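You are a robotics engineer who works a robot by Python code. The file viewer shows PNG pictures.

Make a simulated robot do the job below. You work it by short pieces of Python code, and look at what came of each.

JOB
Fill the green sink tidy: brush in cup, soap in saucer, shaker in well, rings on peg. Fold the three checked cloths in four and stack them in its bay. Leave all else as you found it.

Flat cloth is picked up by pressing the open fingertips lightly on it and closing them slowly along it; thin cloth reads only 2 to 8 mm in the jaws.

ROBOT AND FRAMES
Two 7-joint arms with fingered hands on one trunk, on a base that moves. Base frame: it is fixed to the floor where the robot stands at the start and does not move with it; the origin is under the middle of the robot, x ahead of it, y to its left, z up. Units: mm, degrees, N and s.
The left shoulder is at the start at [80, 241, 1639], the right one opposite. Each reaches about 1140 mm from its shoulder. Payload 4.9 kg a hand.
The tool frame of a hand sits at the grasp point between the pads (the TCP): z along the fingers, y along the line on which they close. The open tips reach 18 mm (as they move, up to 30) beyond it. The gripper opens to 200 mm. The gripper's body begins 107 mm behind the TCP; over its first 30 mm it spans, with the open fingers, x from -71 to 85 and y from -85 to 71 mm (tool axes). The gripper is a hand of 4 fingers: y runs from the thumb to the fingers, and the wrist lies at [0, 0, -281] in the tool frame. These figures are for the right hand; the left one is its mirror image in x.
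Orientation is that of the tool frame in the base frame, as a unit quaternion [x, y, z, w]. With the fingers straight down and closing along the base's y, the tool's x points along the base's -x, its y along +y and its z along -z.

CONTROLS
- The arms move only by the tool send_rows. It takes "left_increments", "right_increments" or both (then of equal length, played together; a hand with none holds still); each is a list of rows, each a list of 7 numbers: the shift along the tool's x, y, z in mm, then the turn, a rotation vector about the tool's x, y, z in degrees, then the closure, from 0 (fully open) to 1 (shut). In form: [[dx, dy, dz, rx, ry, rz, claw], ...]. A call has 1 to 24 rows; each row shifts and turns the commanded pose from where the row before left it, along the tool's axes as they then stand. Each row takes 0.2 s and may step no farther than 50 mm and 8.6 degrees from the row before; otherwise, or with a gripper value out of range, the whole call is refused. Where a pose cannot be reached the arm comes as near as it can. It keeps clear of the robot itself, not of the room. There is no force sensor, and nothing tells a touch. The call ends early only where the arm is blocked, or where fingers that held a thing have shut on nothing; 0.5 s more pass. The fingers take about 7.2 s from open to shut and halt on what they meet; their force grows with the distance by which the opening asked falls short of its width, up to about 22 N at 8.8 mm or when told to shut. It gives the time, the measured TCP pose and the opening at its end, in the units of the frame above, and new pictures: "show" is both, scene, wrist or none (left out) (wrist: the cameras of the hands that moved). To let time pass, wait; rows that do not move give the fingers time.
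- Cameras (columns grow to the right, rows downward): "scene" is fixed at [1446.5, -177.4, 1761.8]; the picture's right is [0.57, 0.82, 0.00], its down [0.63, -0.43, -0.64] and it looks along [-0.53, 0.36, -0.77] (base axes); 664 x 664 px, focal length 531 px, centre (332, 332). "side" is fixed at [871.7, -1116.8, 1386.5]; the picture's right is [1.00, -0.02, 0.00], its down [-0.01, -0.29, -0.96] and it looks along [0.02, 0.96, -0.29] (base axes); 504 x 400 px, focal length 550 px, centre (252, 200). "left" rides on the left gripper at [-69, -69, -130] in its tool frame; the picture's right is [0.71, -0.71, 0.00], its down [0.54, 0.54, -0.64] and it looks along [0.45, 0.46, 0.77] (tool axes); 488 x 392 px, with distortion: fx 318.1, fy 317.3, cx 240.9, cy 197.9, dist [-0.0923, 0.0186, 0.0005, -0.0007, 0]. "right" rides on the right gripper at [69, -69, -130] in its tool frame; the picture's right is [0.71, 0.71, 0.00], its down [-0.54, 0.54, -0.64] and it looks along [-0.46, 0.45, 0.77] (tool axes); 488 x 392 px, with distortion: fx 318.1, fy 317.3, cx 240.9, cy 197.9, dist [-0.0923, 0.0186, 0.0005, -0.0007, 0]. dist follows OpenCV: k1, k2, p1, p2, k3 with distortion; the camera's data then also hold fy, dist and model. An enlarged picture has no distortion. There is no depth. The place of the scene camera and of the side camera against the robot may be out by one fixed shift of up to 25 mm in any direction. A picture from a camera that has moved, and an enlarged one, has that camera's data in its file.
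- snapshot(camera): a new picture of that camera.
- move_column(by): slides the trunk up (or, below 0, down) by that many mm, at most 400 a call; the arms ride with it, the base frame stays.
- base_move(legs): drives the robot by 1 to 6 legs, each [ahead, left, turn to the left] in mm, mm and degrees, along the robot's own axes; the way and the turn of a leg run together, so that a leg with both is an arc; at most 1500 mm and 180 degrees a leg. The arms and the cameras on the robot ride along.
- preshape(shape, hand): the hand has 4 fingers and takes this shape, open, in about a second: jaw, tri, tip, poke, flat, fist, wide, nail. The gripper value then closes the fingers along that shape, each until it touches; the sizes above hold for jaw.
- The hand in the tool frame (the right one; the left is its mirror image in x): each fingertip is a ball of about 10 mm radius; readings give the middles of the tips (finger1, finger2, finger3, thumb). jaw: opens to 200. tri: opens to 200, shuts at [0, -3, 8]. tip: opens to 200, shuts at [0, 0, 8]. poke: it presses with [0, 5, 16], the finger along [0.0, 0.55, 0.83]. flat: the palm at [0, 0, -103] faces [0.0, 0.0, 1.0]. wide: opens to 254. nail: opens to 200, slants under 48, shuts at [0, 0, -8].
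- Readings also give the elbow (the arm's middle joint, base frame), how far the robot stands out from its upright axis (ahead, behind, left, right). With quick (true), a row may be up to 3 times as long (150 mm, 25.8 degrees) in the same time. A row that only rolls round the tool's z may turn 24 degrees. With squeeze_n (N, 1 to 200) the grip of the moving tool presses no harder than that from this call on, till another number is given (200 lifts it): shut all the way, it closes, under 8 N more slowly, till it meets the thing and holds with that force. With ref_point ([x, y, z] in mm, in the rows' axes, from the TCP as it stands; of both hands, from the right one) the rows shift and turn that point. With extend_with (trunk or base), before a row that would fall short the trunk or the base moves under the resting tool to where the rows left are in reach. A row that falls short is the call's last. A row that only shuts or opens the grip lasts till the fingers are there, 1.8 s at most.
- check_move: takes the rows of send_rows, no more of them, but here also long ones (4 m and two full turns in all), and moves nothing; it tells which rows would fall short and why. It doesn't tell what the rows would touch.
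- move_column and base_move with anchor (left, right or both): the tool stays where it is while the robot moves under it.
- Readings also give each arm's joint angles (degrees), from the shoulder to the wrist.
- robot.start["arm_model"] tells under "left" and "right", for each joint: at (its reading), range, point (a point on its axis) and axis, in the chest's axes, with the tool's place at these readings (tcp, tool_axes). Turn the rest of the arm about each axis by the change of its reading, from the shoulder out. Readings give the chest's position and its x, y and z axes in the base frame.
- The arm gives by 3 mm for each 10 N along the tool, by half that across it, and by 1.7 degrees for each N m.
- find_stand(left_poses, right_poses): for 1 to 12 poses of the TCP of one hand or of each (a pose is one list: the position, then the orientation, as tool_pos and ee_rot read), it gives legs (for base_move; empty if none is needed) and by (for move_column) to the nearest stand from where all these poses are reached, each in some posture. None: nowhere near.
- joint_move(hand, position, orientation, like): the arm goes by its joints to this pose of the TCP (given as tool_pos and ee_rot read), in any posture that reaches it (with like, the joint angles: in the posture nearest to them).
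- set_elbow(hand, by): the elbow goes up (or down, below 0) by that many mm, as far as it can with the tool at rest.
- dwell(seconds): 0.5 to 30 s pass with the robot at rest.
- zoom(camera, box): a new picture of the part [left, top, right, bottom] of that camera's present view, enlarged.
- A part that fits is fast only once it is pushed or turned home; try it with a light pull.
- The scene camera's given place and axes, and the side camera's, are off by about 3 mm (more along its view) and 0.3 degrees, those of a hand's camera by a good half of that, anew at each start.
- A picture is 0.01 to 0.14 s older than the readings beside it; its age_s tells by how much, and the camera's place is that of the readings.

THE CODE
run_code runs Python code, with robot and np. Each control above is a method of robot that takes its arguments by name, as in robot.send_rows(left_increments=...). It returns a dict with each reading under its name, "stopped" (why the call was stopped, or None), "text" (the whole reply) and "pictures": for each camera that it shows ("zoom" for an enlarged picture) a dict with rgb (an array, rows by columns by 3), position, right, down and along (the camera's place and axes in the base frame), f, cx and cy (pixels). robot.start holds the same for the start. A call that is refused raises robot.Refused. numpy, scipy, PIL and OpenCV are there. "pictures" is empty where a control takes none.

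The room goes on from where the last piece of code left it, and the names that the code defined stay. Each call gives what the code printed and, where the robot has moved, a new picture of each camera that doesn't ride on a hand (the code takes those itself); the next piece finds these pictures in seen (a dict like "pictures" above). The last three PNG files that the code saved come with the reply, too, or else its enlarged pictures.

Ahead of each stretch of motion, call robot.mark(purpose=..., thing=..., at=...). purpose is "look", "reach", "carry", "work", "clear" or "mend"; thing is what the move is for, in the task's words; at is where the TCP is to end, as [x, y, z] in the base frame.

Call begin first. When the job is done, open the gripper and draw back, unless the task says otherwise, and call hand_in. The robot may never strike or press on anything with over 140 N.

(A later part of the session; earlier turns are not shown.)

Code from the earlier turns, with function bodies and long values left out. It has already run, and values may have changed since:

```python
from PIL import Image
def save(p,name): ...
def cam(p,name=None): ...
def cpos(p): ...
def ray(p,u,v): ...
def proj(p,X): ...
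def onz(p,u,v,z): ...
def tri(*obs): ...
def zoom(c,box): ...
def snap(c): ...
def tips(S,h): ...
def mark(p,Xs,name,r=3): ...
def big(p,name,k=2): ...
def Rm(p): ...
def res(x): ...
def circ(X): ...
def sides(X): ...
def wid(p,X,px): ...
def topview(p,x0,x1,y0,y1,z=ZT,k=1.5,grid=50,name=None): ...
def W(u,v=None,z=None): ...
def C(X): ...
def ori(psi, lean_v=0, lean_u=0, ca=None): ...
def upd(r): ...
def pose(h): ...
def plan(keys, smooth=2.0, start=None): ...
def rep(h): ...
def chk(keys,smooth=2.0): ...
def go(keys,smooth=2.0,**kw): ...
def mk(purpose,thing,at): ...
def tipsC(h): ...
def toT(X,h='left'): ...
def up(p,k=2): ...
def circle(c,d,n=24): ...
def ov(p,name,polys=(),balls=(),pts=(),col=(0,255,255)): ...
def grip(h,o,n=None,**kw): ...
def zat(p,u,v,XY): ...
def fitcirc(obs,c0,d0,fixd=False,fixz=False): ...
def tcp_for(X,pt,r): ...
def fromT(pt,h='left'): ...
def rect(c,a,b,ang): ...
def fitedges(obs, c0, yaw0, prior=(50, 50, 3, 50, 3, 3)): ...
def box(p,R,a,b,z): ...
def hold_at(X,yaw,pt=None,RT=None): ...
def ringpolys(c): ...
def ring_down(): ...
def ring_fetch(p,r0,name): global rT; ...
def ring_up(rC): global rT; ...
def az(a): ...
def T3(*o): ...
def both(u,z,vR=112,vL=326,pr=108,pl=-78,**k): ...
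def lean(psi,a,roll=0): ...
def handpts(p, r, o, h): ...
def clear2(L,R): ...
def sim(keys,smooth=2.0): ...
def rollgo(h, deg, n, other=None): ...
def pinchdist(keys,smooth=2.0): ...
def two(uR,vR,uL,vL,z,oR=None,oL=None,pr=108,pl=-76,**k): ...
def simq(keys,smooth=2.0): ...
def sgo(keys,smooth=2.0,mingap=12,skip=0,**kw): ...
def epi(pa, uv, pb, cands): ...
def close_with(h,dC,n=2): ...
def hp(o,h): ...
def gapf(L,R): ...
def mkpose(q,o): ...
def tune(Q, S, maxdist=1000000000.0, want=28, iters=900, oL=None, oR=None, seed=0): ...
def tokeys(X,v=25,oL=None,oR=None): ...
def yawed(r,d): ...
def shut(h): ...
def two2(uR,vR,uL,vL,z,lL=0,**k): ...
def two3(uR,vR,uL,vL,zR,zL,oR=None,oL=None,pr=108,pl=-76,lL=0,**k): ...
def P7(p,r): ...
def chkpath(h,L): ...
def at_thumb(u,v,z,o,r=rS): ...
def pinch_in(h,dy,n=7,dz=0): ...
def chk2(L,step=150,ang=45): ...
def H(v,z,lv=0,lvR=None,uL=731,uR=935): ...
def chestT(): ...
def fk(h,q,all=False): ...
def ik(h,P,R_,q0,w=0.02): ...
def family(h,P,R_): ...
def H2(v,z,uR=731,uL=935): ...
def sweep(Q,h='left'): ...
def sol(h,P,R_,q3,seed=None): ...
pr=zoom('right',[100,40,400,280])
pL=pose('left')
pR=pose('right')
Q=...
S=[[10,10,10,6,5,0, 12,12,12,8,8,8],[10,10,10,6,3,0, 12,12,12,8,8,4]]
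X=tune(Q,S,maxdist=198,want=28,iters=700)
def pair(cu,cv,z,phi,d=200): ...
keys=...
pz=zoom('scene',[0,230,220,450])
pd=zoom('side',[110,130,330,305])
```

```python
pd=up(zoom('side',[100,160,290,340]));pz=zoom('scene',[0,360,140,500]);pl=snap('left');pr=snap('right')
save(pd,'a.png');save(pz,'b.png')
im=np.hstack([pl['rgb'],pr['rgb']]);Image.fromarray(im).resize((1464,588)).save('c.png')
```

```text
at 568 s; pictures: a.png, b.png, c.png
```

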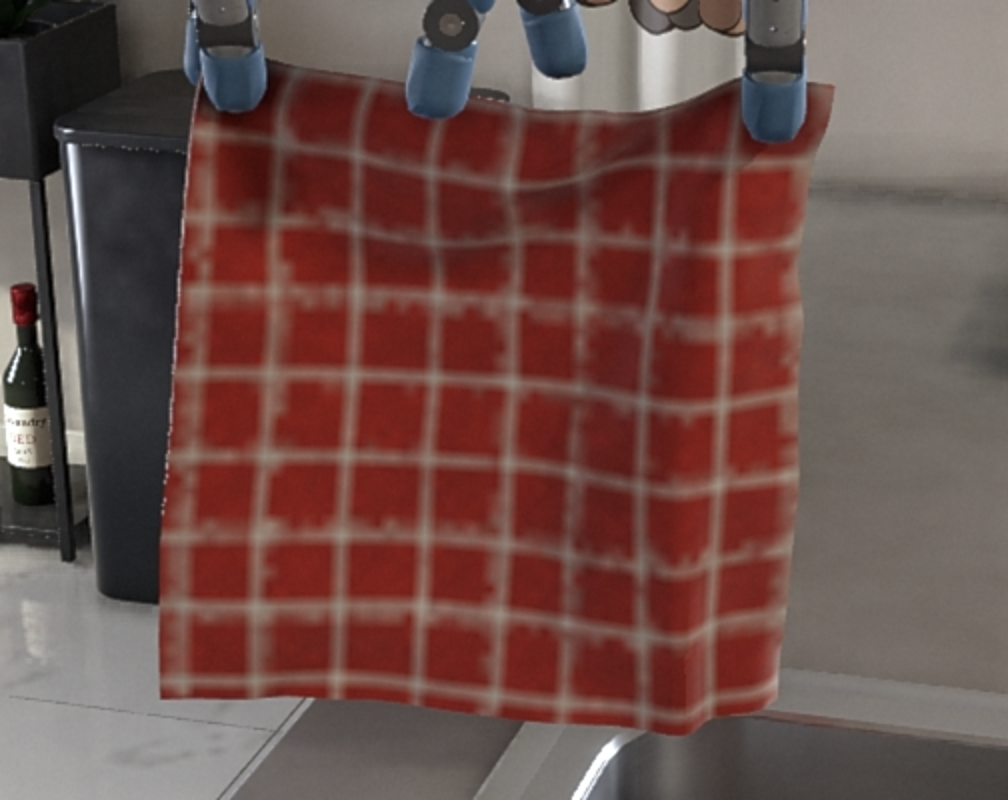

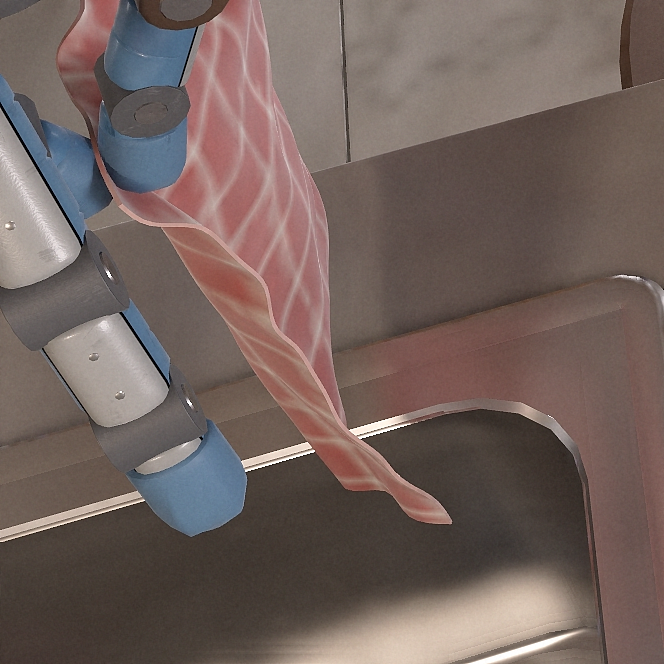

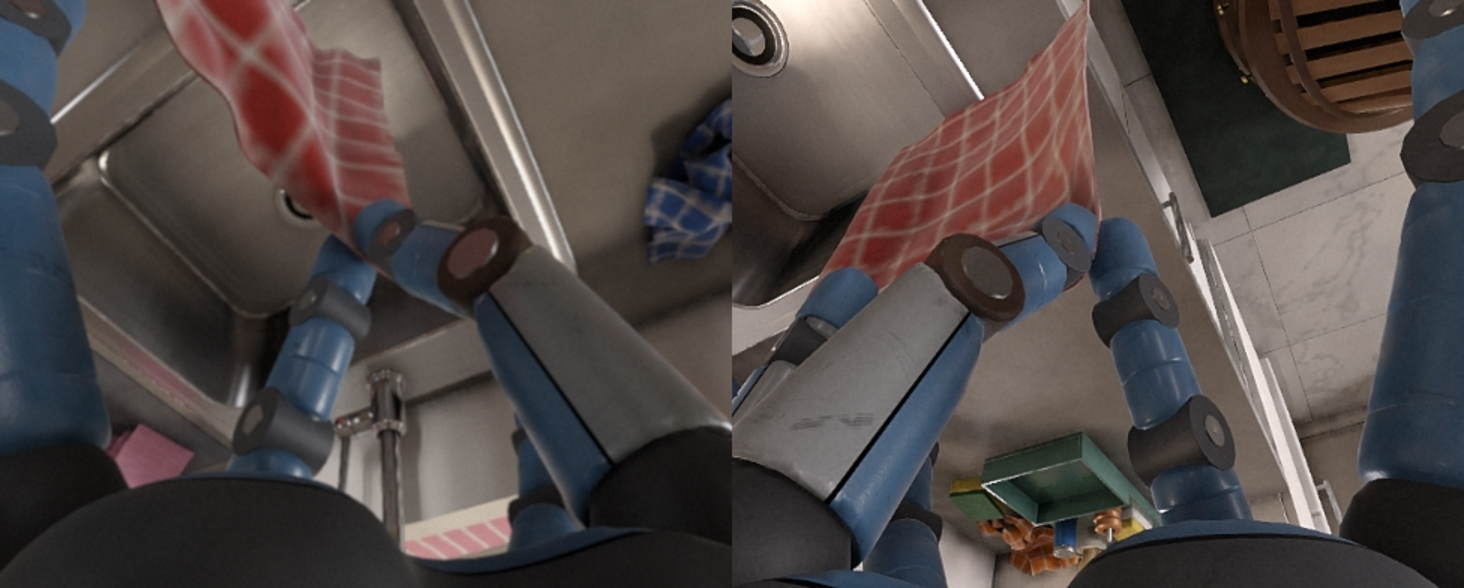

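```python
print('far bottom');T3((pd,777,704),(pz,451,523),(pl,380/1.5,58/1.5))
print('wave');T3((pd,690,735),(pz,347,488),(pr,(905-732)/1.5,150/1.5))
print('near bottom');T3((pd,161,698),(pr,(1088-732)/1.5,0))
print('far top');T3((pd,833,86),(pz,160,225))
def onv(p,u,v,vv):
    o,d=ray(p,u,v);o=C(o);d=C(d);return o+d*(vv-o[1])/d[1]
for uv in[(161,698),(300,698),(450,713),(600,724),(203,62),(270,62),(500,108),(640,113),(745,80),(833,86)]: print(uv,np.round(onv(pd,*uv,-58)))
print(tipsC('left'),tipsC('right'))
```

```text
far bottom
[930.65 -41.22 939.2 ] [1.0, 1.6, 1.5]
wave
[903.72 -76.27 939.03] [2.9, 0.6, 2.6]
near bottom
[ 711.94 -107.24  946.09] [1.5, 1.5]
far top
[ 952.35  -42.91 1178.99] [3.7, 3.7]
(161, 698) [683. -58. 916.]
(300, 698) [743. -58. 924.]
(450, 713) [805. -58. 926.]
(600, 724) [866. -58. 930.]
(203, 62) [ 718.  -58. 1179.]
(270, 62) [ 745.  -58. 1180.]
(500, 108) [ 832.  -58. 1169.]
(640, 113) [ 884.  -58. 1171.]
(745, 80) [ 922.  -58. 1185.]
(833, 86) [ 953.  -58. 1185.]
[[ 820.53  -86.22 1181.84]
 [ 933.27  -63.45 1177.38]
 [1045.12  -30.53 1183.06]
 [ 931.03  -49.37 1177.24]] [[ 616.61  -95.62 1182.86]
 [ 723.18  -60.18 1179.58]
 [ 842.15  -21.51 1182.52]
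 [ 735.35  -67.78 1176.02]]
at 568 s; pictures: none, as the robot has not moved
```

```python
def H3(v,z,uR=727,uL=935,vR=0,vL=0,oR=0,oL=0,**k): return dict({'left':(W(uL,v+vL,z),ori(-166),oL),'right':(W(uR,v+vR,z),ori(18),oR)},**k)
keys=[H3(-50,1160,v_=0),H3(18,1118),H3(100,1054),H3(150,1012)]
for k in keys: k.pop('v_',None);k['v']=25
chk(keys);pinchdist(keys)
mk('work','red cloth',keys[-1]['right'][0])
sgo(keys)
pd=up(zoom('side',[100,220,290,380]));pz=zoom('scene',[40,310,260,530]);save(pd,'a.png');save(pz,'b.png')
```

```text
rows 14
every row is in reach
left fingertips at the last pose, as now bent (base frame): [[825.0, -95.0, 1006.0], [940.0, -102.0, 1000.0], [1056.0, -99.0, 1005.0], [941.0, -87.0, 1000.0]]
right fingertips at the last pose, as now bent (base frame): [[620.0, -49.0, 1007.0], [732.0, -42.0, 1003.0], [857.0, -37.0, 1006.0], [741.0, -53.0, 1000.0]]
dist [203, 206, 208, 208, 208, 208, 208, 208, 208, 208, 208, 208, 208, 208]
gap [32, 33, 34, 34, 34, 34, 34, 34, 34, 34, 34, 34, 34, 34] lowest [994. 994.]
rows 14 t 571.8
left tcp [ 934.28  150.12 1012.  ] zaxis [-0.2 -0.2] psi -165.6 w 0.0 elbow [ 729.02  513.17 1340.  ] q [12.7, 85.8, -95.4, 80.4, 86.9, -83.7, -9.4]
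right tcp [ 726.58  150.58 1012.3 ] zaxis [0. 0.] psi 18.1 w 0.0 elbow [ 695.87 -255.61 1351.  ] q [35.8, 87.6, -100.3, 125.1, 82.0, -83.1, -16.2]
at 572 s; pictures: scene, side, a.png, b.png
```

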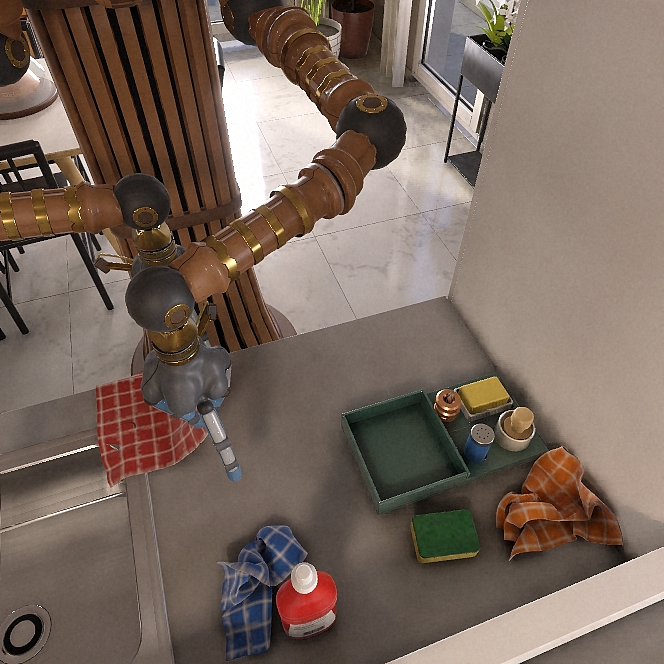

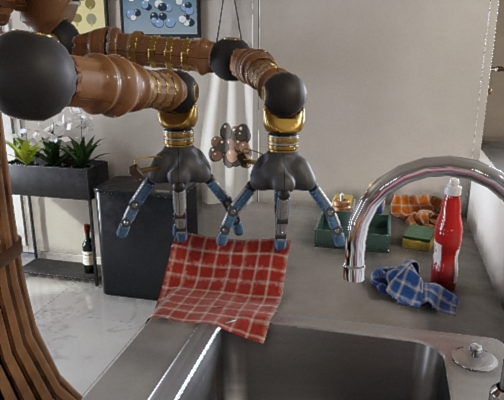

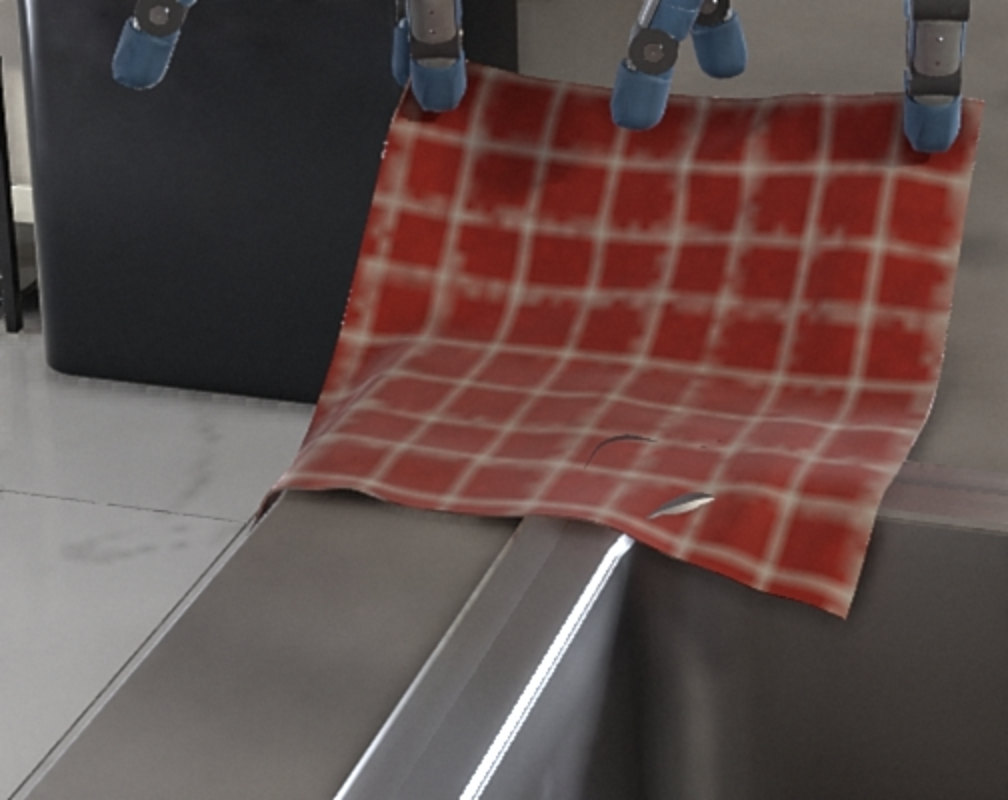

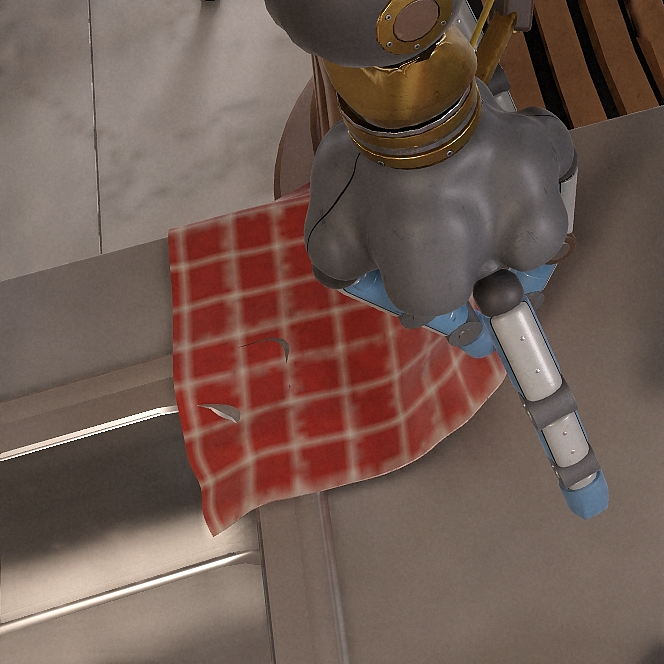

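```python
print('far corner');T3((pd,847,618),(pz,213,536))
for uv in[(169,231),(171,280),(173,350),(177,410),(188,460),(203,505),(260,503),(320,490),(380,473),(230,213),(300,197)]: print(uv,np.round(C(onz(pz,*uv,914))))
L=[(255,515),(275,490),(350,492),(400,508),(520,520),(590,520),(630,537),(690,560),(770,593),(847,618)]
for uv in[(169,231),(171,280),(173,350),(177,410),(188,460),(203,505)]: epi(pz,uv,pd,L)
pr=snap('right');pl=snap('left')
im=np.hstack([pl['rgb'],pr['rgb']]);Image.fromarray(im).resize((1464,588)).save('c.png')
```

```text
far corner
[941.68 -34.08 888.1 ] [0.7, 0.7]
(169, 231) [735. -38. 914.]
(171, 280) [773. -39. 914.]
(173, 350) [825. -41. 914.]
(177, 410) [868. -41. 914.]
(188, 460) [903. -37. 914.]
(203, 505) [934. -31. 914.]
(260, 503) [944.  -1. 914.]
(320, 490) [947.  33. 914.]
(380, 473) [948.  66. 914.]
(230, 213) [733.   0. 914.]
(300, 197) [735.  44. 914.]
0.7 [732.38 -39.11 909.76] [272.24 493.45]
0.1 [772.16 -39.55 912.4 ] [374.14 499.72]
0.3 [824.28 -41.35 912.85] [511.72 519.17]
0.1 [866.75 -41.69 912.47] [628.62 536.41]
0.2 [896.21 -40.29 903.25] [712.07 569.1 ]
0.1 [922.38 -36.69 893.52] [788.59 599.03]
at 572 s; pictures: c.png
```

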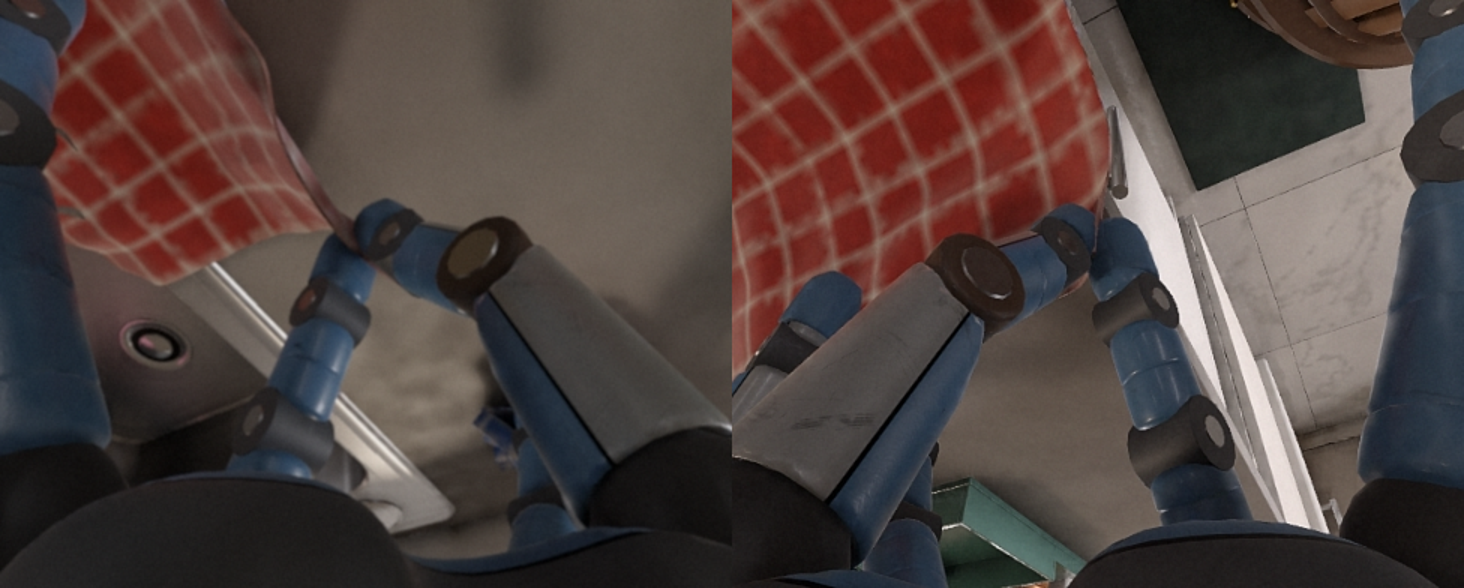

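```python
keys=[H3(181,1008,732,940)];keys[0]['v']=12
mk('work','red cloth',keys[-1]['right'][0])
sgo(keys)
pd=up(zoom('side',[100,220,290,380]));pz=zoom('scene',[40,310,260,530]);save(pd,'a.png');save(pz,'b.png')
```

```text
gap [35, 35, 34, 34, 34] lowest [990. 990.]
rows 5 t 573.4
left tcp [ 940.46  180.77 1007.9 ] zaxis [-0.2 -0.1] psi -166.0 w 0.0 elbow [ 723.78  536.61 1338.  ] q [15.7, 85.5, -95.7, 81.6, 86.5, -83.5, -11.7]
right tcp [ 732.26  180.78 1008.1 ] zaxis [-0.1 -0. ] psi 18.1 w 0.0 elbow [ 710.65 -225.76 1351.  ] q [31.5, 87.5, -100.6, 122.1, 82.1, -82.5, -14.9]
at 574 s; pictures: scene, side, a.png, b.png
```

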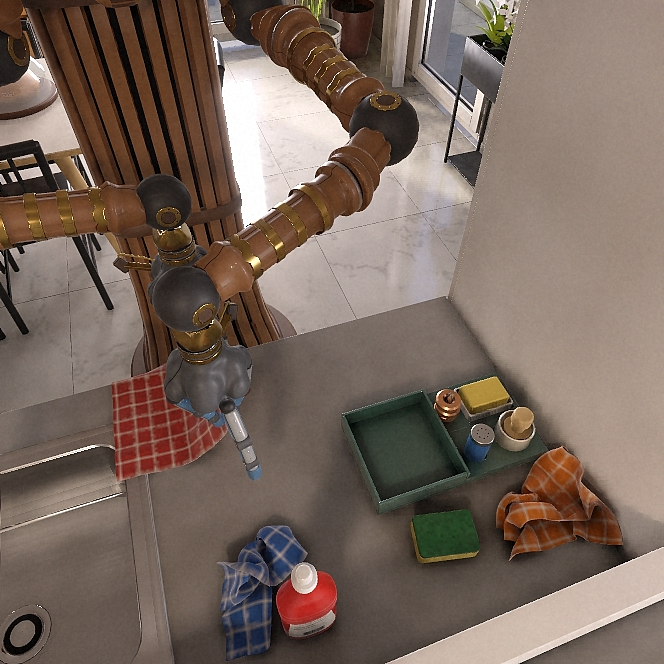

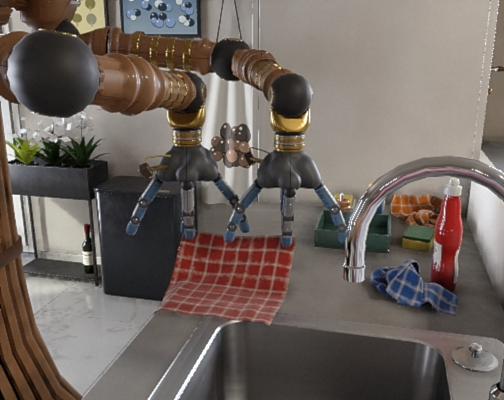

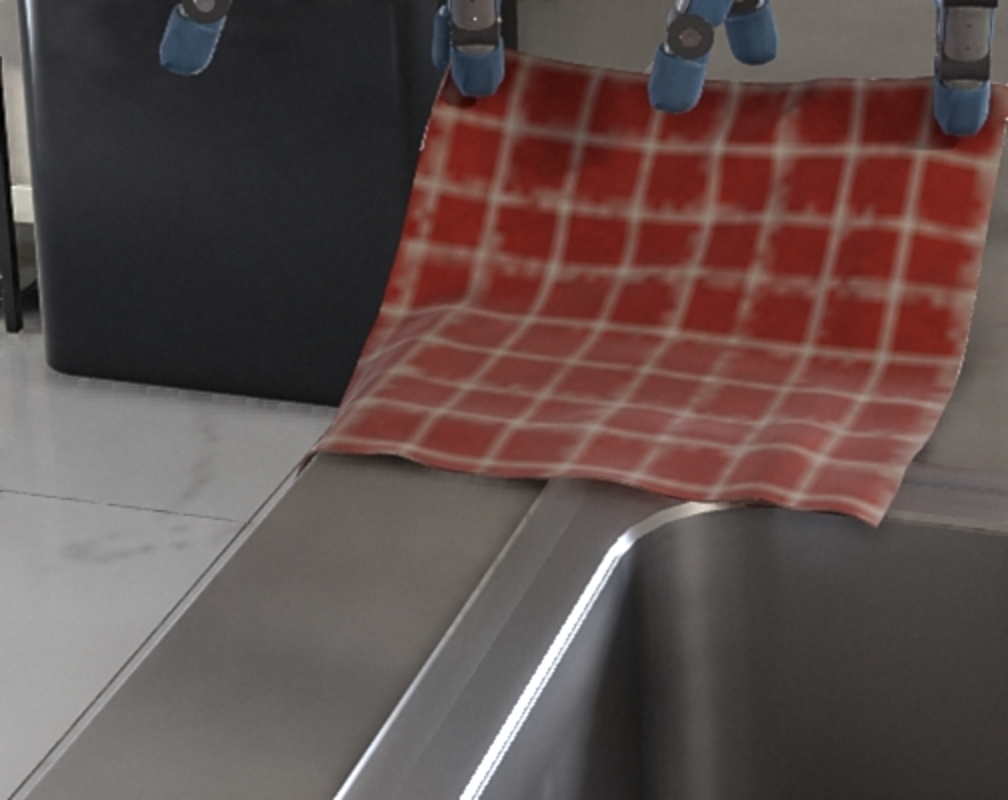

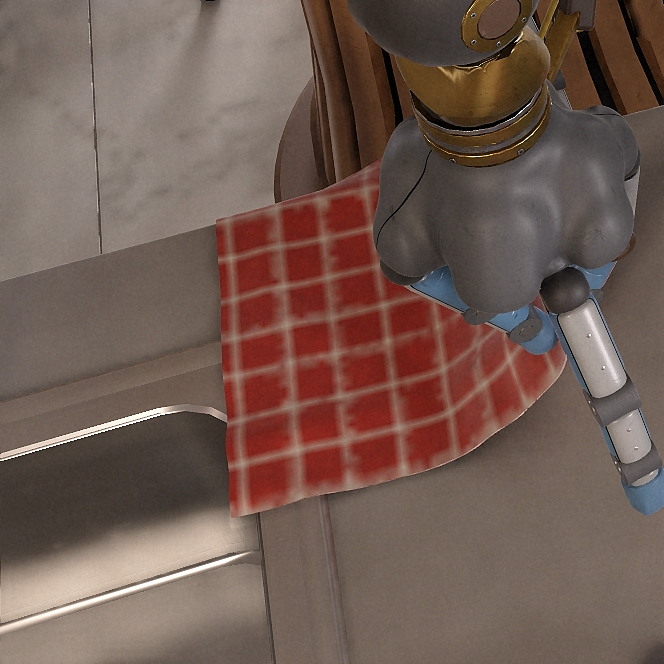

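```python
T3((pd,877,527),(pz,231,517))
for uv in[(217,220),(219,280),(221,350),(227,420),(228,470),(290,503),(350,490),(410,475)]: print(uv,np.round(C(onz(pz,*uv,914))))
keys=[H3(140,1012,730,938),H3(90,1000,727,935),H3(45,968,725,933),H3(15,952,724,932)]
for k in keys:k['v']=22
mk('work','red cloth',keys[-1]['right'][0])
sgo(keys)
pd=up(zoom('side',[120,240,310,390]));pz=zoom('scene',[40,310,260,530]);save(pd,'a.png');save(pz,'b.png')
pr=snap('right');pl=snap('left')
im=np.hstack([pl['rgb'],pr['rgb']]);Image.fromarray(im).resize((1464,588)).save('c.png')
```

```text
[948.05 -16.61 914.43] [0.7, 0.7]
(217, 220) [736.  -8. 914.]
(219, 280) [783. -11. 914.]
(221, 350) [835. -14. 914.]
(227, 420) [884. -14. 914.]
(228, 470) [917. -16. 914.]
(290, 503) [949.  16. 914.]
(350, 490) [953.  49. 914.]
(410, 475) [955.  82. 914.]
gap [34, 34, 34, 34, 34, 34, 34, 34, 34, 34, 34] lowest [934. 934.]
rows 11 t 577.0
left tcp [930.98  14.86 951.3 ] zaxis [ 0.2 -0.2] psi -166.1 w 0.0 elbow [ 725.26  376.54 1303.  ] q [-5.0, 81.2, -95.7, 62.4, 84.7, -80.5, -9.8]
right tcp [723.11  15.17 951.3 ] zaxis [-0.   0.1] psi 17.7 w 0.0 elbow [ 608.72 -366.96 1336.  ] q [53.8, 86.7, -109.5, 129.2, 74.7, -77.3, -28.0]
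at 577 s; pictures: scene, side, a.png, b.png, c.png
```

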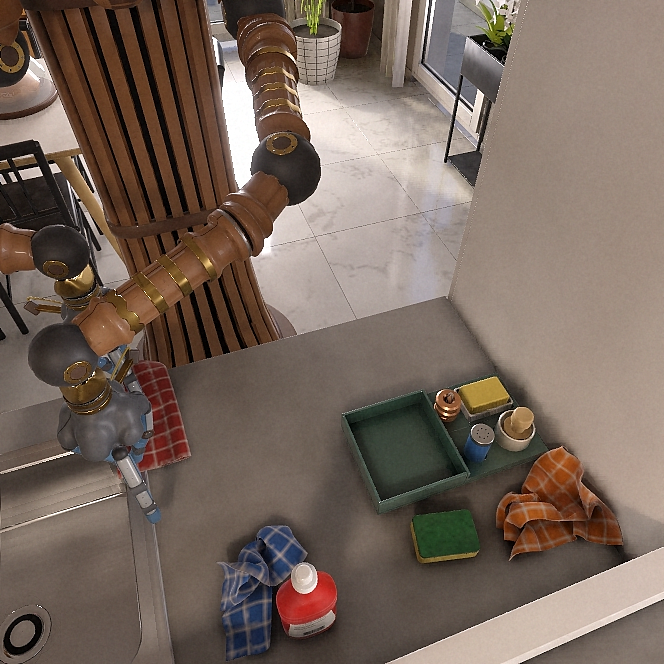

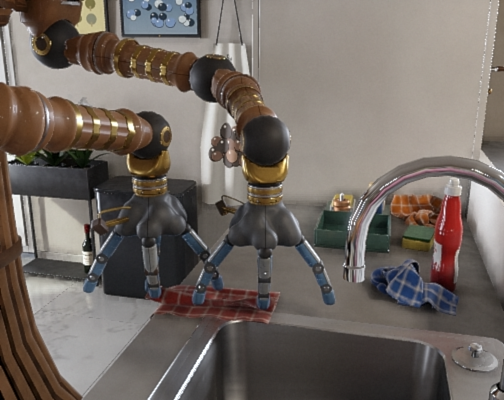

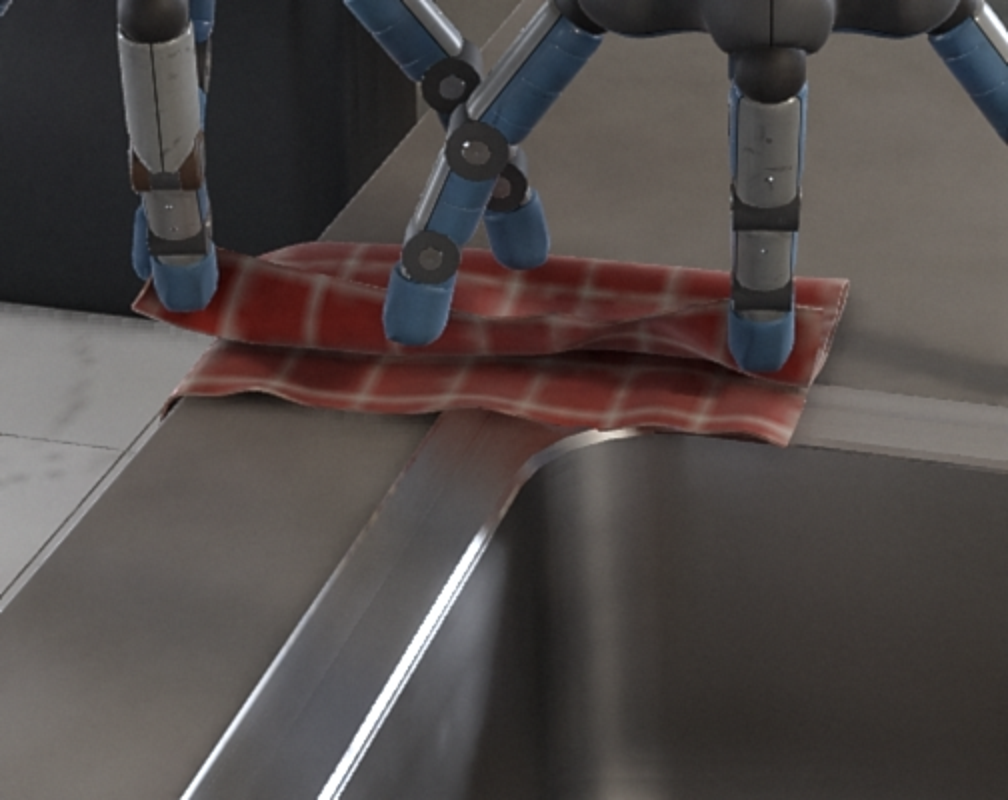

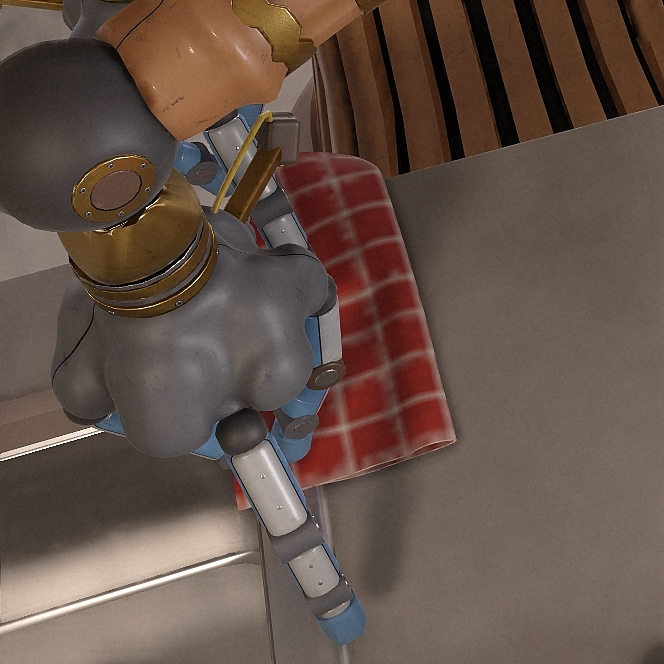

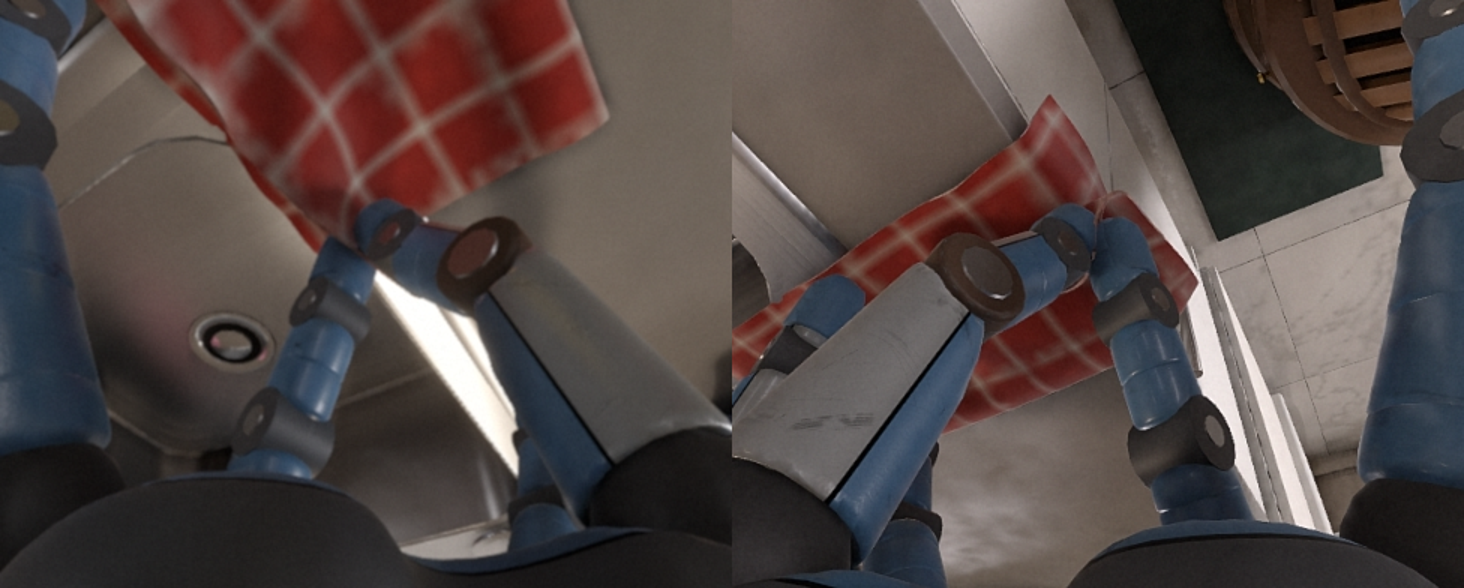

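```python
print('far lower corner');T3((pd,787,445),(pz,240,510))
print('fold far');T3((pd,848,281),(pz,455,441),(pl,608/1.5,119/1.5))
print('near lower corner');T3((pd,162,417),(pr,(1049-732)/1.5,95/1.5))
print('fold near');T3((pd,270,252),(pr,(1198-732)/1.5,283/1.5))
print('top near');T3((pd,133,307),(pr,(1120-732)/1.5,192/1.5))
for uv in[(386,180),(400,240),(420,310),(438,380),(455,441)]: print(uv,np.round(C(onz(pz,*uv,920))))
for uv in[(1020,135),(990,160),(955,185),(900,215),(850,250),(800,288),(740,325)]: print(uv,np.round(C(onz(pr,(uv[0]-732)/1.5,uv[1]/1.5,914))))
print('top far corner',np.round(onv(pd,840,312,20)),'low',np.round(onv(pd,810,385,15)))
```

```text
far lower corner
[945.07 -11.43 914.62] [0.3, 0.3]
fold far
[941.56 110.8  914.58] [0.3, 0.6, 0.5]
near lower corner
[723.98 -26.87 899.34] [6.6, 6.6]
fold near
[709.28  95.05 896.44] [13.4, 13.4]
top near
[707.31   4.07 926.72] [0.1, 0.1]
(386, 180) [745. 100. 920.]
(400, 240) [795. 101. 920.]
(420, 310) [851. 105. 920.]
(438, 380) [902. 108. 920.]
(455, 441) [945. 111. 920.]
(1020, 135) [732. -27. 914.]
(990, 160) [747. -24. 914.]
(955, 185) [765. -22. 914.]
(900, 215) [793. -22. 914.]
(850, 250) [824. -19. 914.]
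(800, 288) [862. -15. 914.]
(740, 325) [910. -13. 914.]
top far corner [956.  20. 949.] low [947.  15. 923.]
at 577 s; pictures: none, as the robot has not moved
```

```python
keys=[H3(2,940,723,930,vR=-7,vL=-5)]
for k in keys:k['v']=8
mk('work','red cloth',keys[-1]['right'][0])
sgo(keys)
def look3(sb=[120,240,310,390],zb=[40,310,260,530]):
    global pd,pz,pr,pl
    pd=up(zoom('side',sb));pz=zoom('scene',zb);save(pd,'a.png');save(pz,'b.png')
    pr=snap('right');pl=snap('left')
    im=np.hstack([pl['rgb'],pr['rgb']]);Image.fromarray(im).resize((1464,588)).save('c.png')
def Lc(u,v): return (pl,u/1.5,v/1.5)
def Rc(u,v): return (pr,(u-732)/1.5,v/1.5)
look3()
```

```text
gap [33, 33, 32, 32, 32] lowest [922. 922.]
rows 5 t 578.3
left tcp [929.41  -3.26 939.3 ] zaxis [0.1 0.4] psi -166.0 w 0.0 elbow [ 720.33  352.44 1296.  ] q [-8.1, 80.3, -95.4, 58.4, 84.2, -80.3, -10.4]
right tcp [723.16  -4.69 940.1 ] zaxis [-0.1  0.2] psi 18.3 w 0.0 elbow [ 593.66 -380.31 1333.  ] q [56.3, 86.5, -111.0, 129.0, 73.6, -76.2, -31.0]
at 578 s; pictures: scene, side, a.png, b.png, c.png
```

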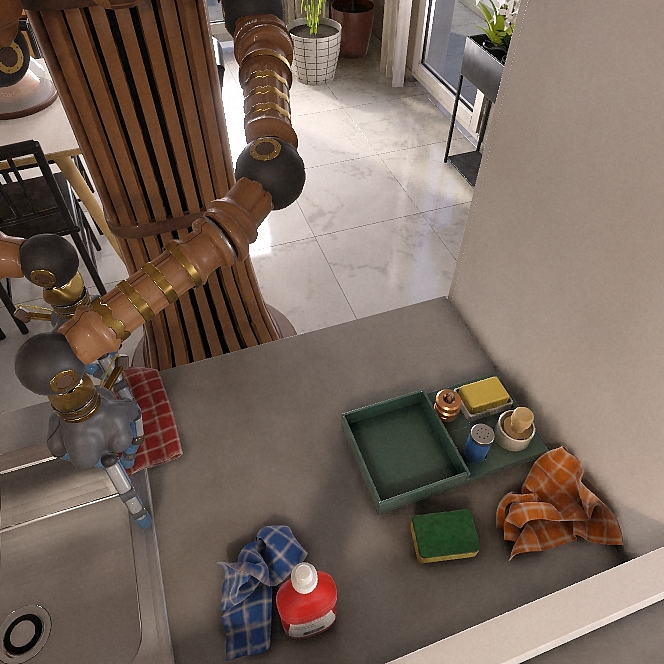

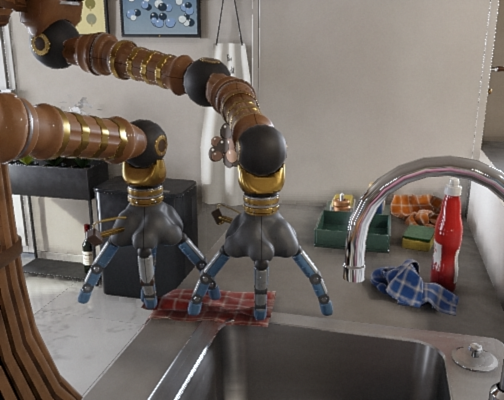

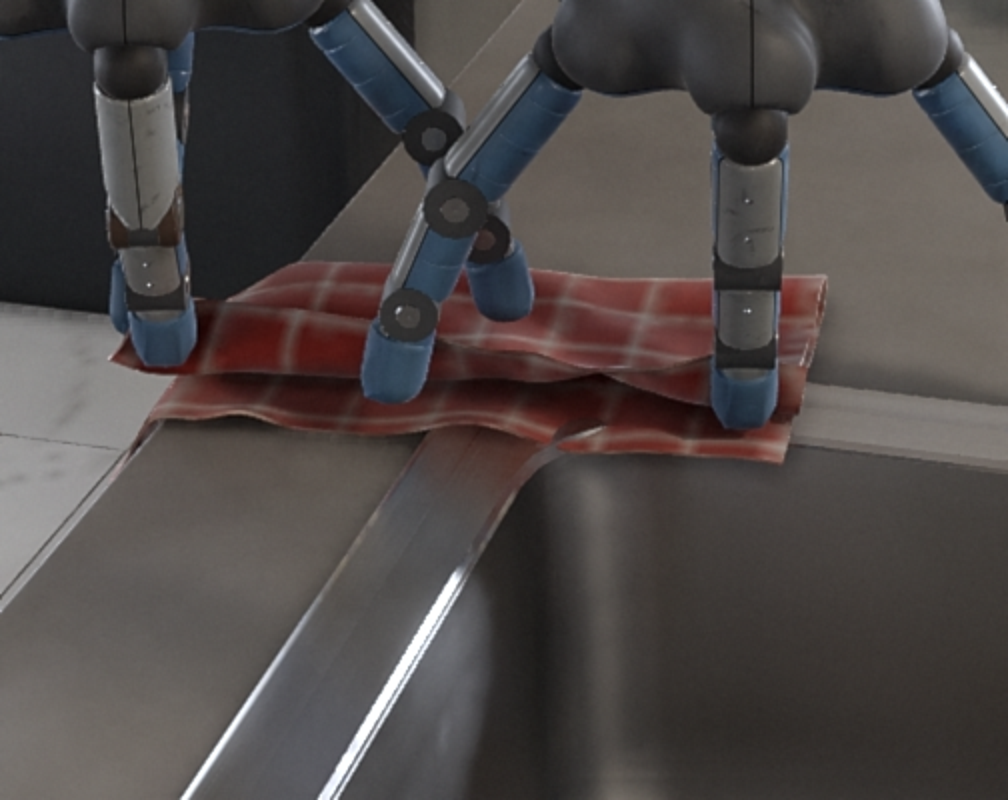

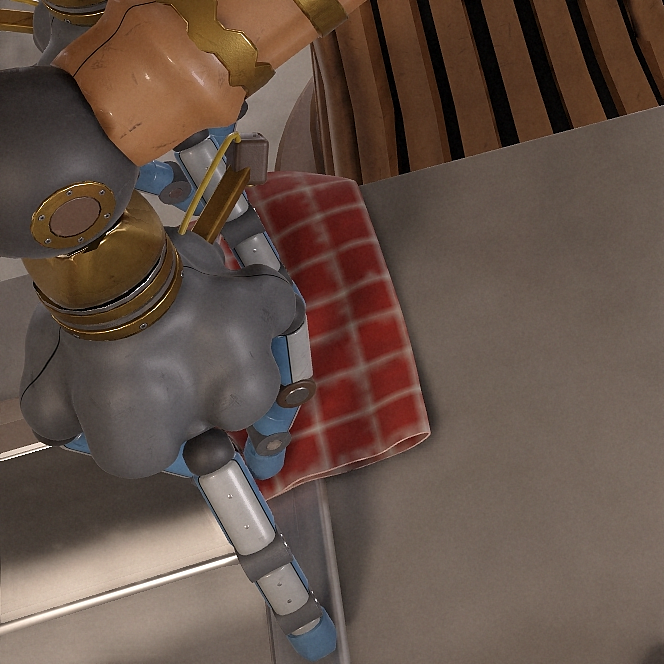

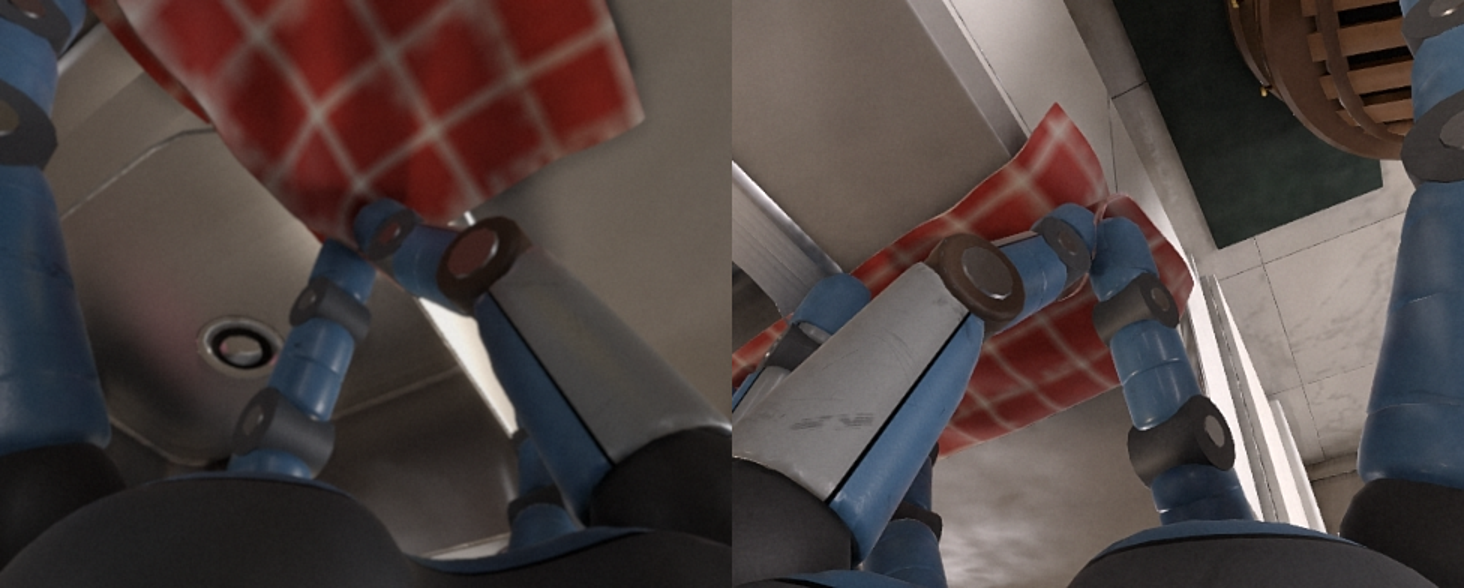

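```python
print('fold far');T3((pd,826,277),(pz,429,433),Lc(643,120))
for uv in[(358,185),(380,250),(400,310),(415,380)]: print(uv,np.round(C(onz(pz,*uv,921))))
print('near lower corner');T3((pd,112,483),Rc(1057,101))
for uv in[(1015,157),(990,178),(945,213),(900,238),(850,272),(780,320),(740,345)]: print(uv,np.round(C(onz(*Rc(*uv),914))))
for uv in[(783,463),(700,457),(560,448),(420,432),(300,430),(160,420)]: print(uv,np.round(C(onz(pd,*uv,914))),np.round(C(onz(pd,*uv,910))))
for uv in[(120,0),(165,75),(207,123)]: print(uv,np.round(C(onz(*Lc(*uv),914))))
print('top near');T3((pd,110,358),Rc(1120,195))
save(up(zoom('left',[60,20,330,236])),'a.png')
```

```text
fold far
[935.67  98.23 921.55] [0.3, 0.6, 0.6]
(358, 185) [744.  82. 921.]
(380, 250) [799.  89. 921.]
(400, 310) [847.  94. 921.]
(415, 380) [898.  95. 921.]
near lower corner
[718.87 -46.27 886.47] [1.6, 1.6]
(1015, 157) [734. -44. 914.]
(990, 178) [746. -41. 914.]
(945, 213) [769. -37. 914.]
(900, 238) [792. -37. 914.]
(850, 272) [823. -33. 914.]
(780, 320) [873. -28. 914.]
(740, 345) [906. -26. 914.]
(783, 463) [946. -22. 914.] [945. -15. 910.]
(700, 457) [919. -25. 914.] [918. -18. 910.]
(560, 448) [874. -31. 914.] [872. -24. 910.]
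(420, 432) [826. -33. 914.] [823. -26. 910.]
(300, 430) [787. -41. 914.] [784. -35. 910.]
(160, 420) [739. -47. 914.] [736. -40. 910.]
(120, 0) [825. -22. 914.]
(165, 75) [848. -25. 914.]
(207, 123) [867. -25. 914.]
top near
[707.49 -16.03 917.2 ] [0.0, 0.0]
at 578 s; pictures: a.png
```

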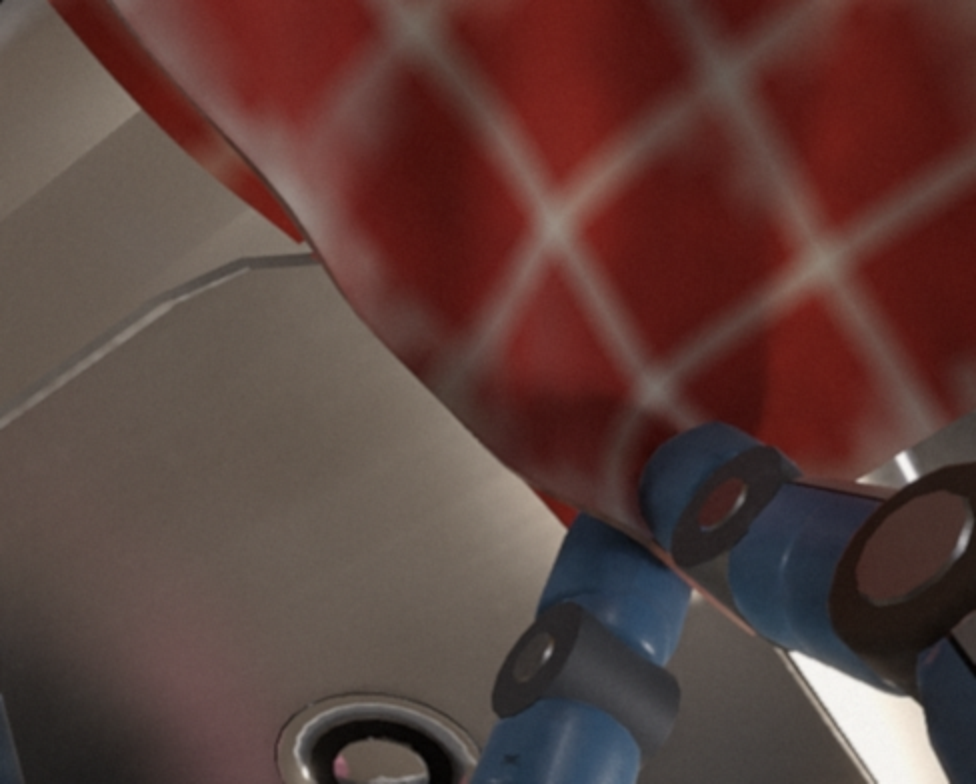

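```python
keys=[H3(-4,940,730,936,vR=-1,vL=0,v=4) if False else dict(H3(-4,940,730,936,vR=-1,vL=0),v=4)]
mk('work','red cloth',keys[-1]['right'][0]);sgo(keys)
keys=[dict(H3(-18,940,730,936,oR=30,oL=30),n=7),dict(H3(-30,985,726,940,vR=-6,oR=34,oL=34),v=20)]
mk('clear','red cloth',keys[-1]['right'][0]);sgo(keys,mingap=5)
look3()
```

```text
gap [32, 32, 32, 32] lowest [921. 922.]
rows 4 t 579.7
left tcp [935.87  -3.81 941.  ] zaxis [-0.1 -0. ] psi -166.0 w 0.0 elbow [ 719.17  349.03 1296.  ] q [-8.5, 80.2, -94.9, 56.7, 84.5, -80.3, -11.8]
right tcp [730.13  -5.21 939.9 ] zaxis [ 0.1 -0.3] psi 17.7 w 0.0 elbow [ 597.01 -377.34 1333.  ] q [55.7, 86.5, -110.8, 128.0, 73.7, -76.5, -30.9]
gap [32, 29, 29, 28, 28, 28, 28, 28, 30, 30, 29, 29] lowest [922. 922.]
rows 12 t 583.2
left tcp [940.86 -30.53 984.8 ] zaxis [-0.1 -0. ] psi -166.0 w 33.1 elbow [ 715.98  322.29 1320.  ] q [-12.1, 83.3, -93.7, 52.6, 87.0, -82.7, -12.8]
right tcp [725.76 -35.67 984.9 ] zaxis [0.3 0.3] psi 17.8 w 33.5 elbow [ 567.6  -402.82 1369.  ] q [60.9, 90.7, -106.8, 131.1, 78.9, -76.8, -34.4]
at 583 s; pictures: scene, side, a.png, b.png, c.png
```

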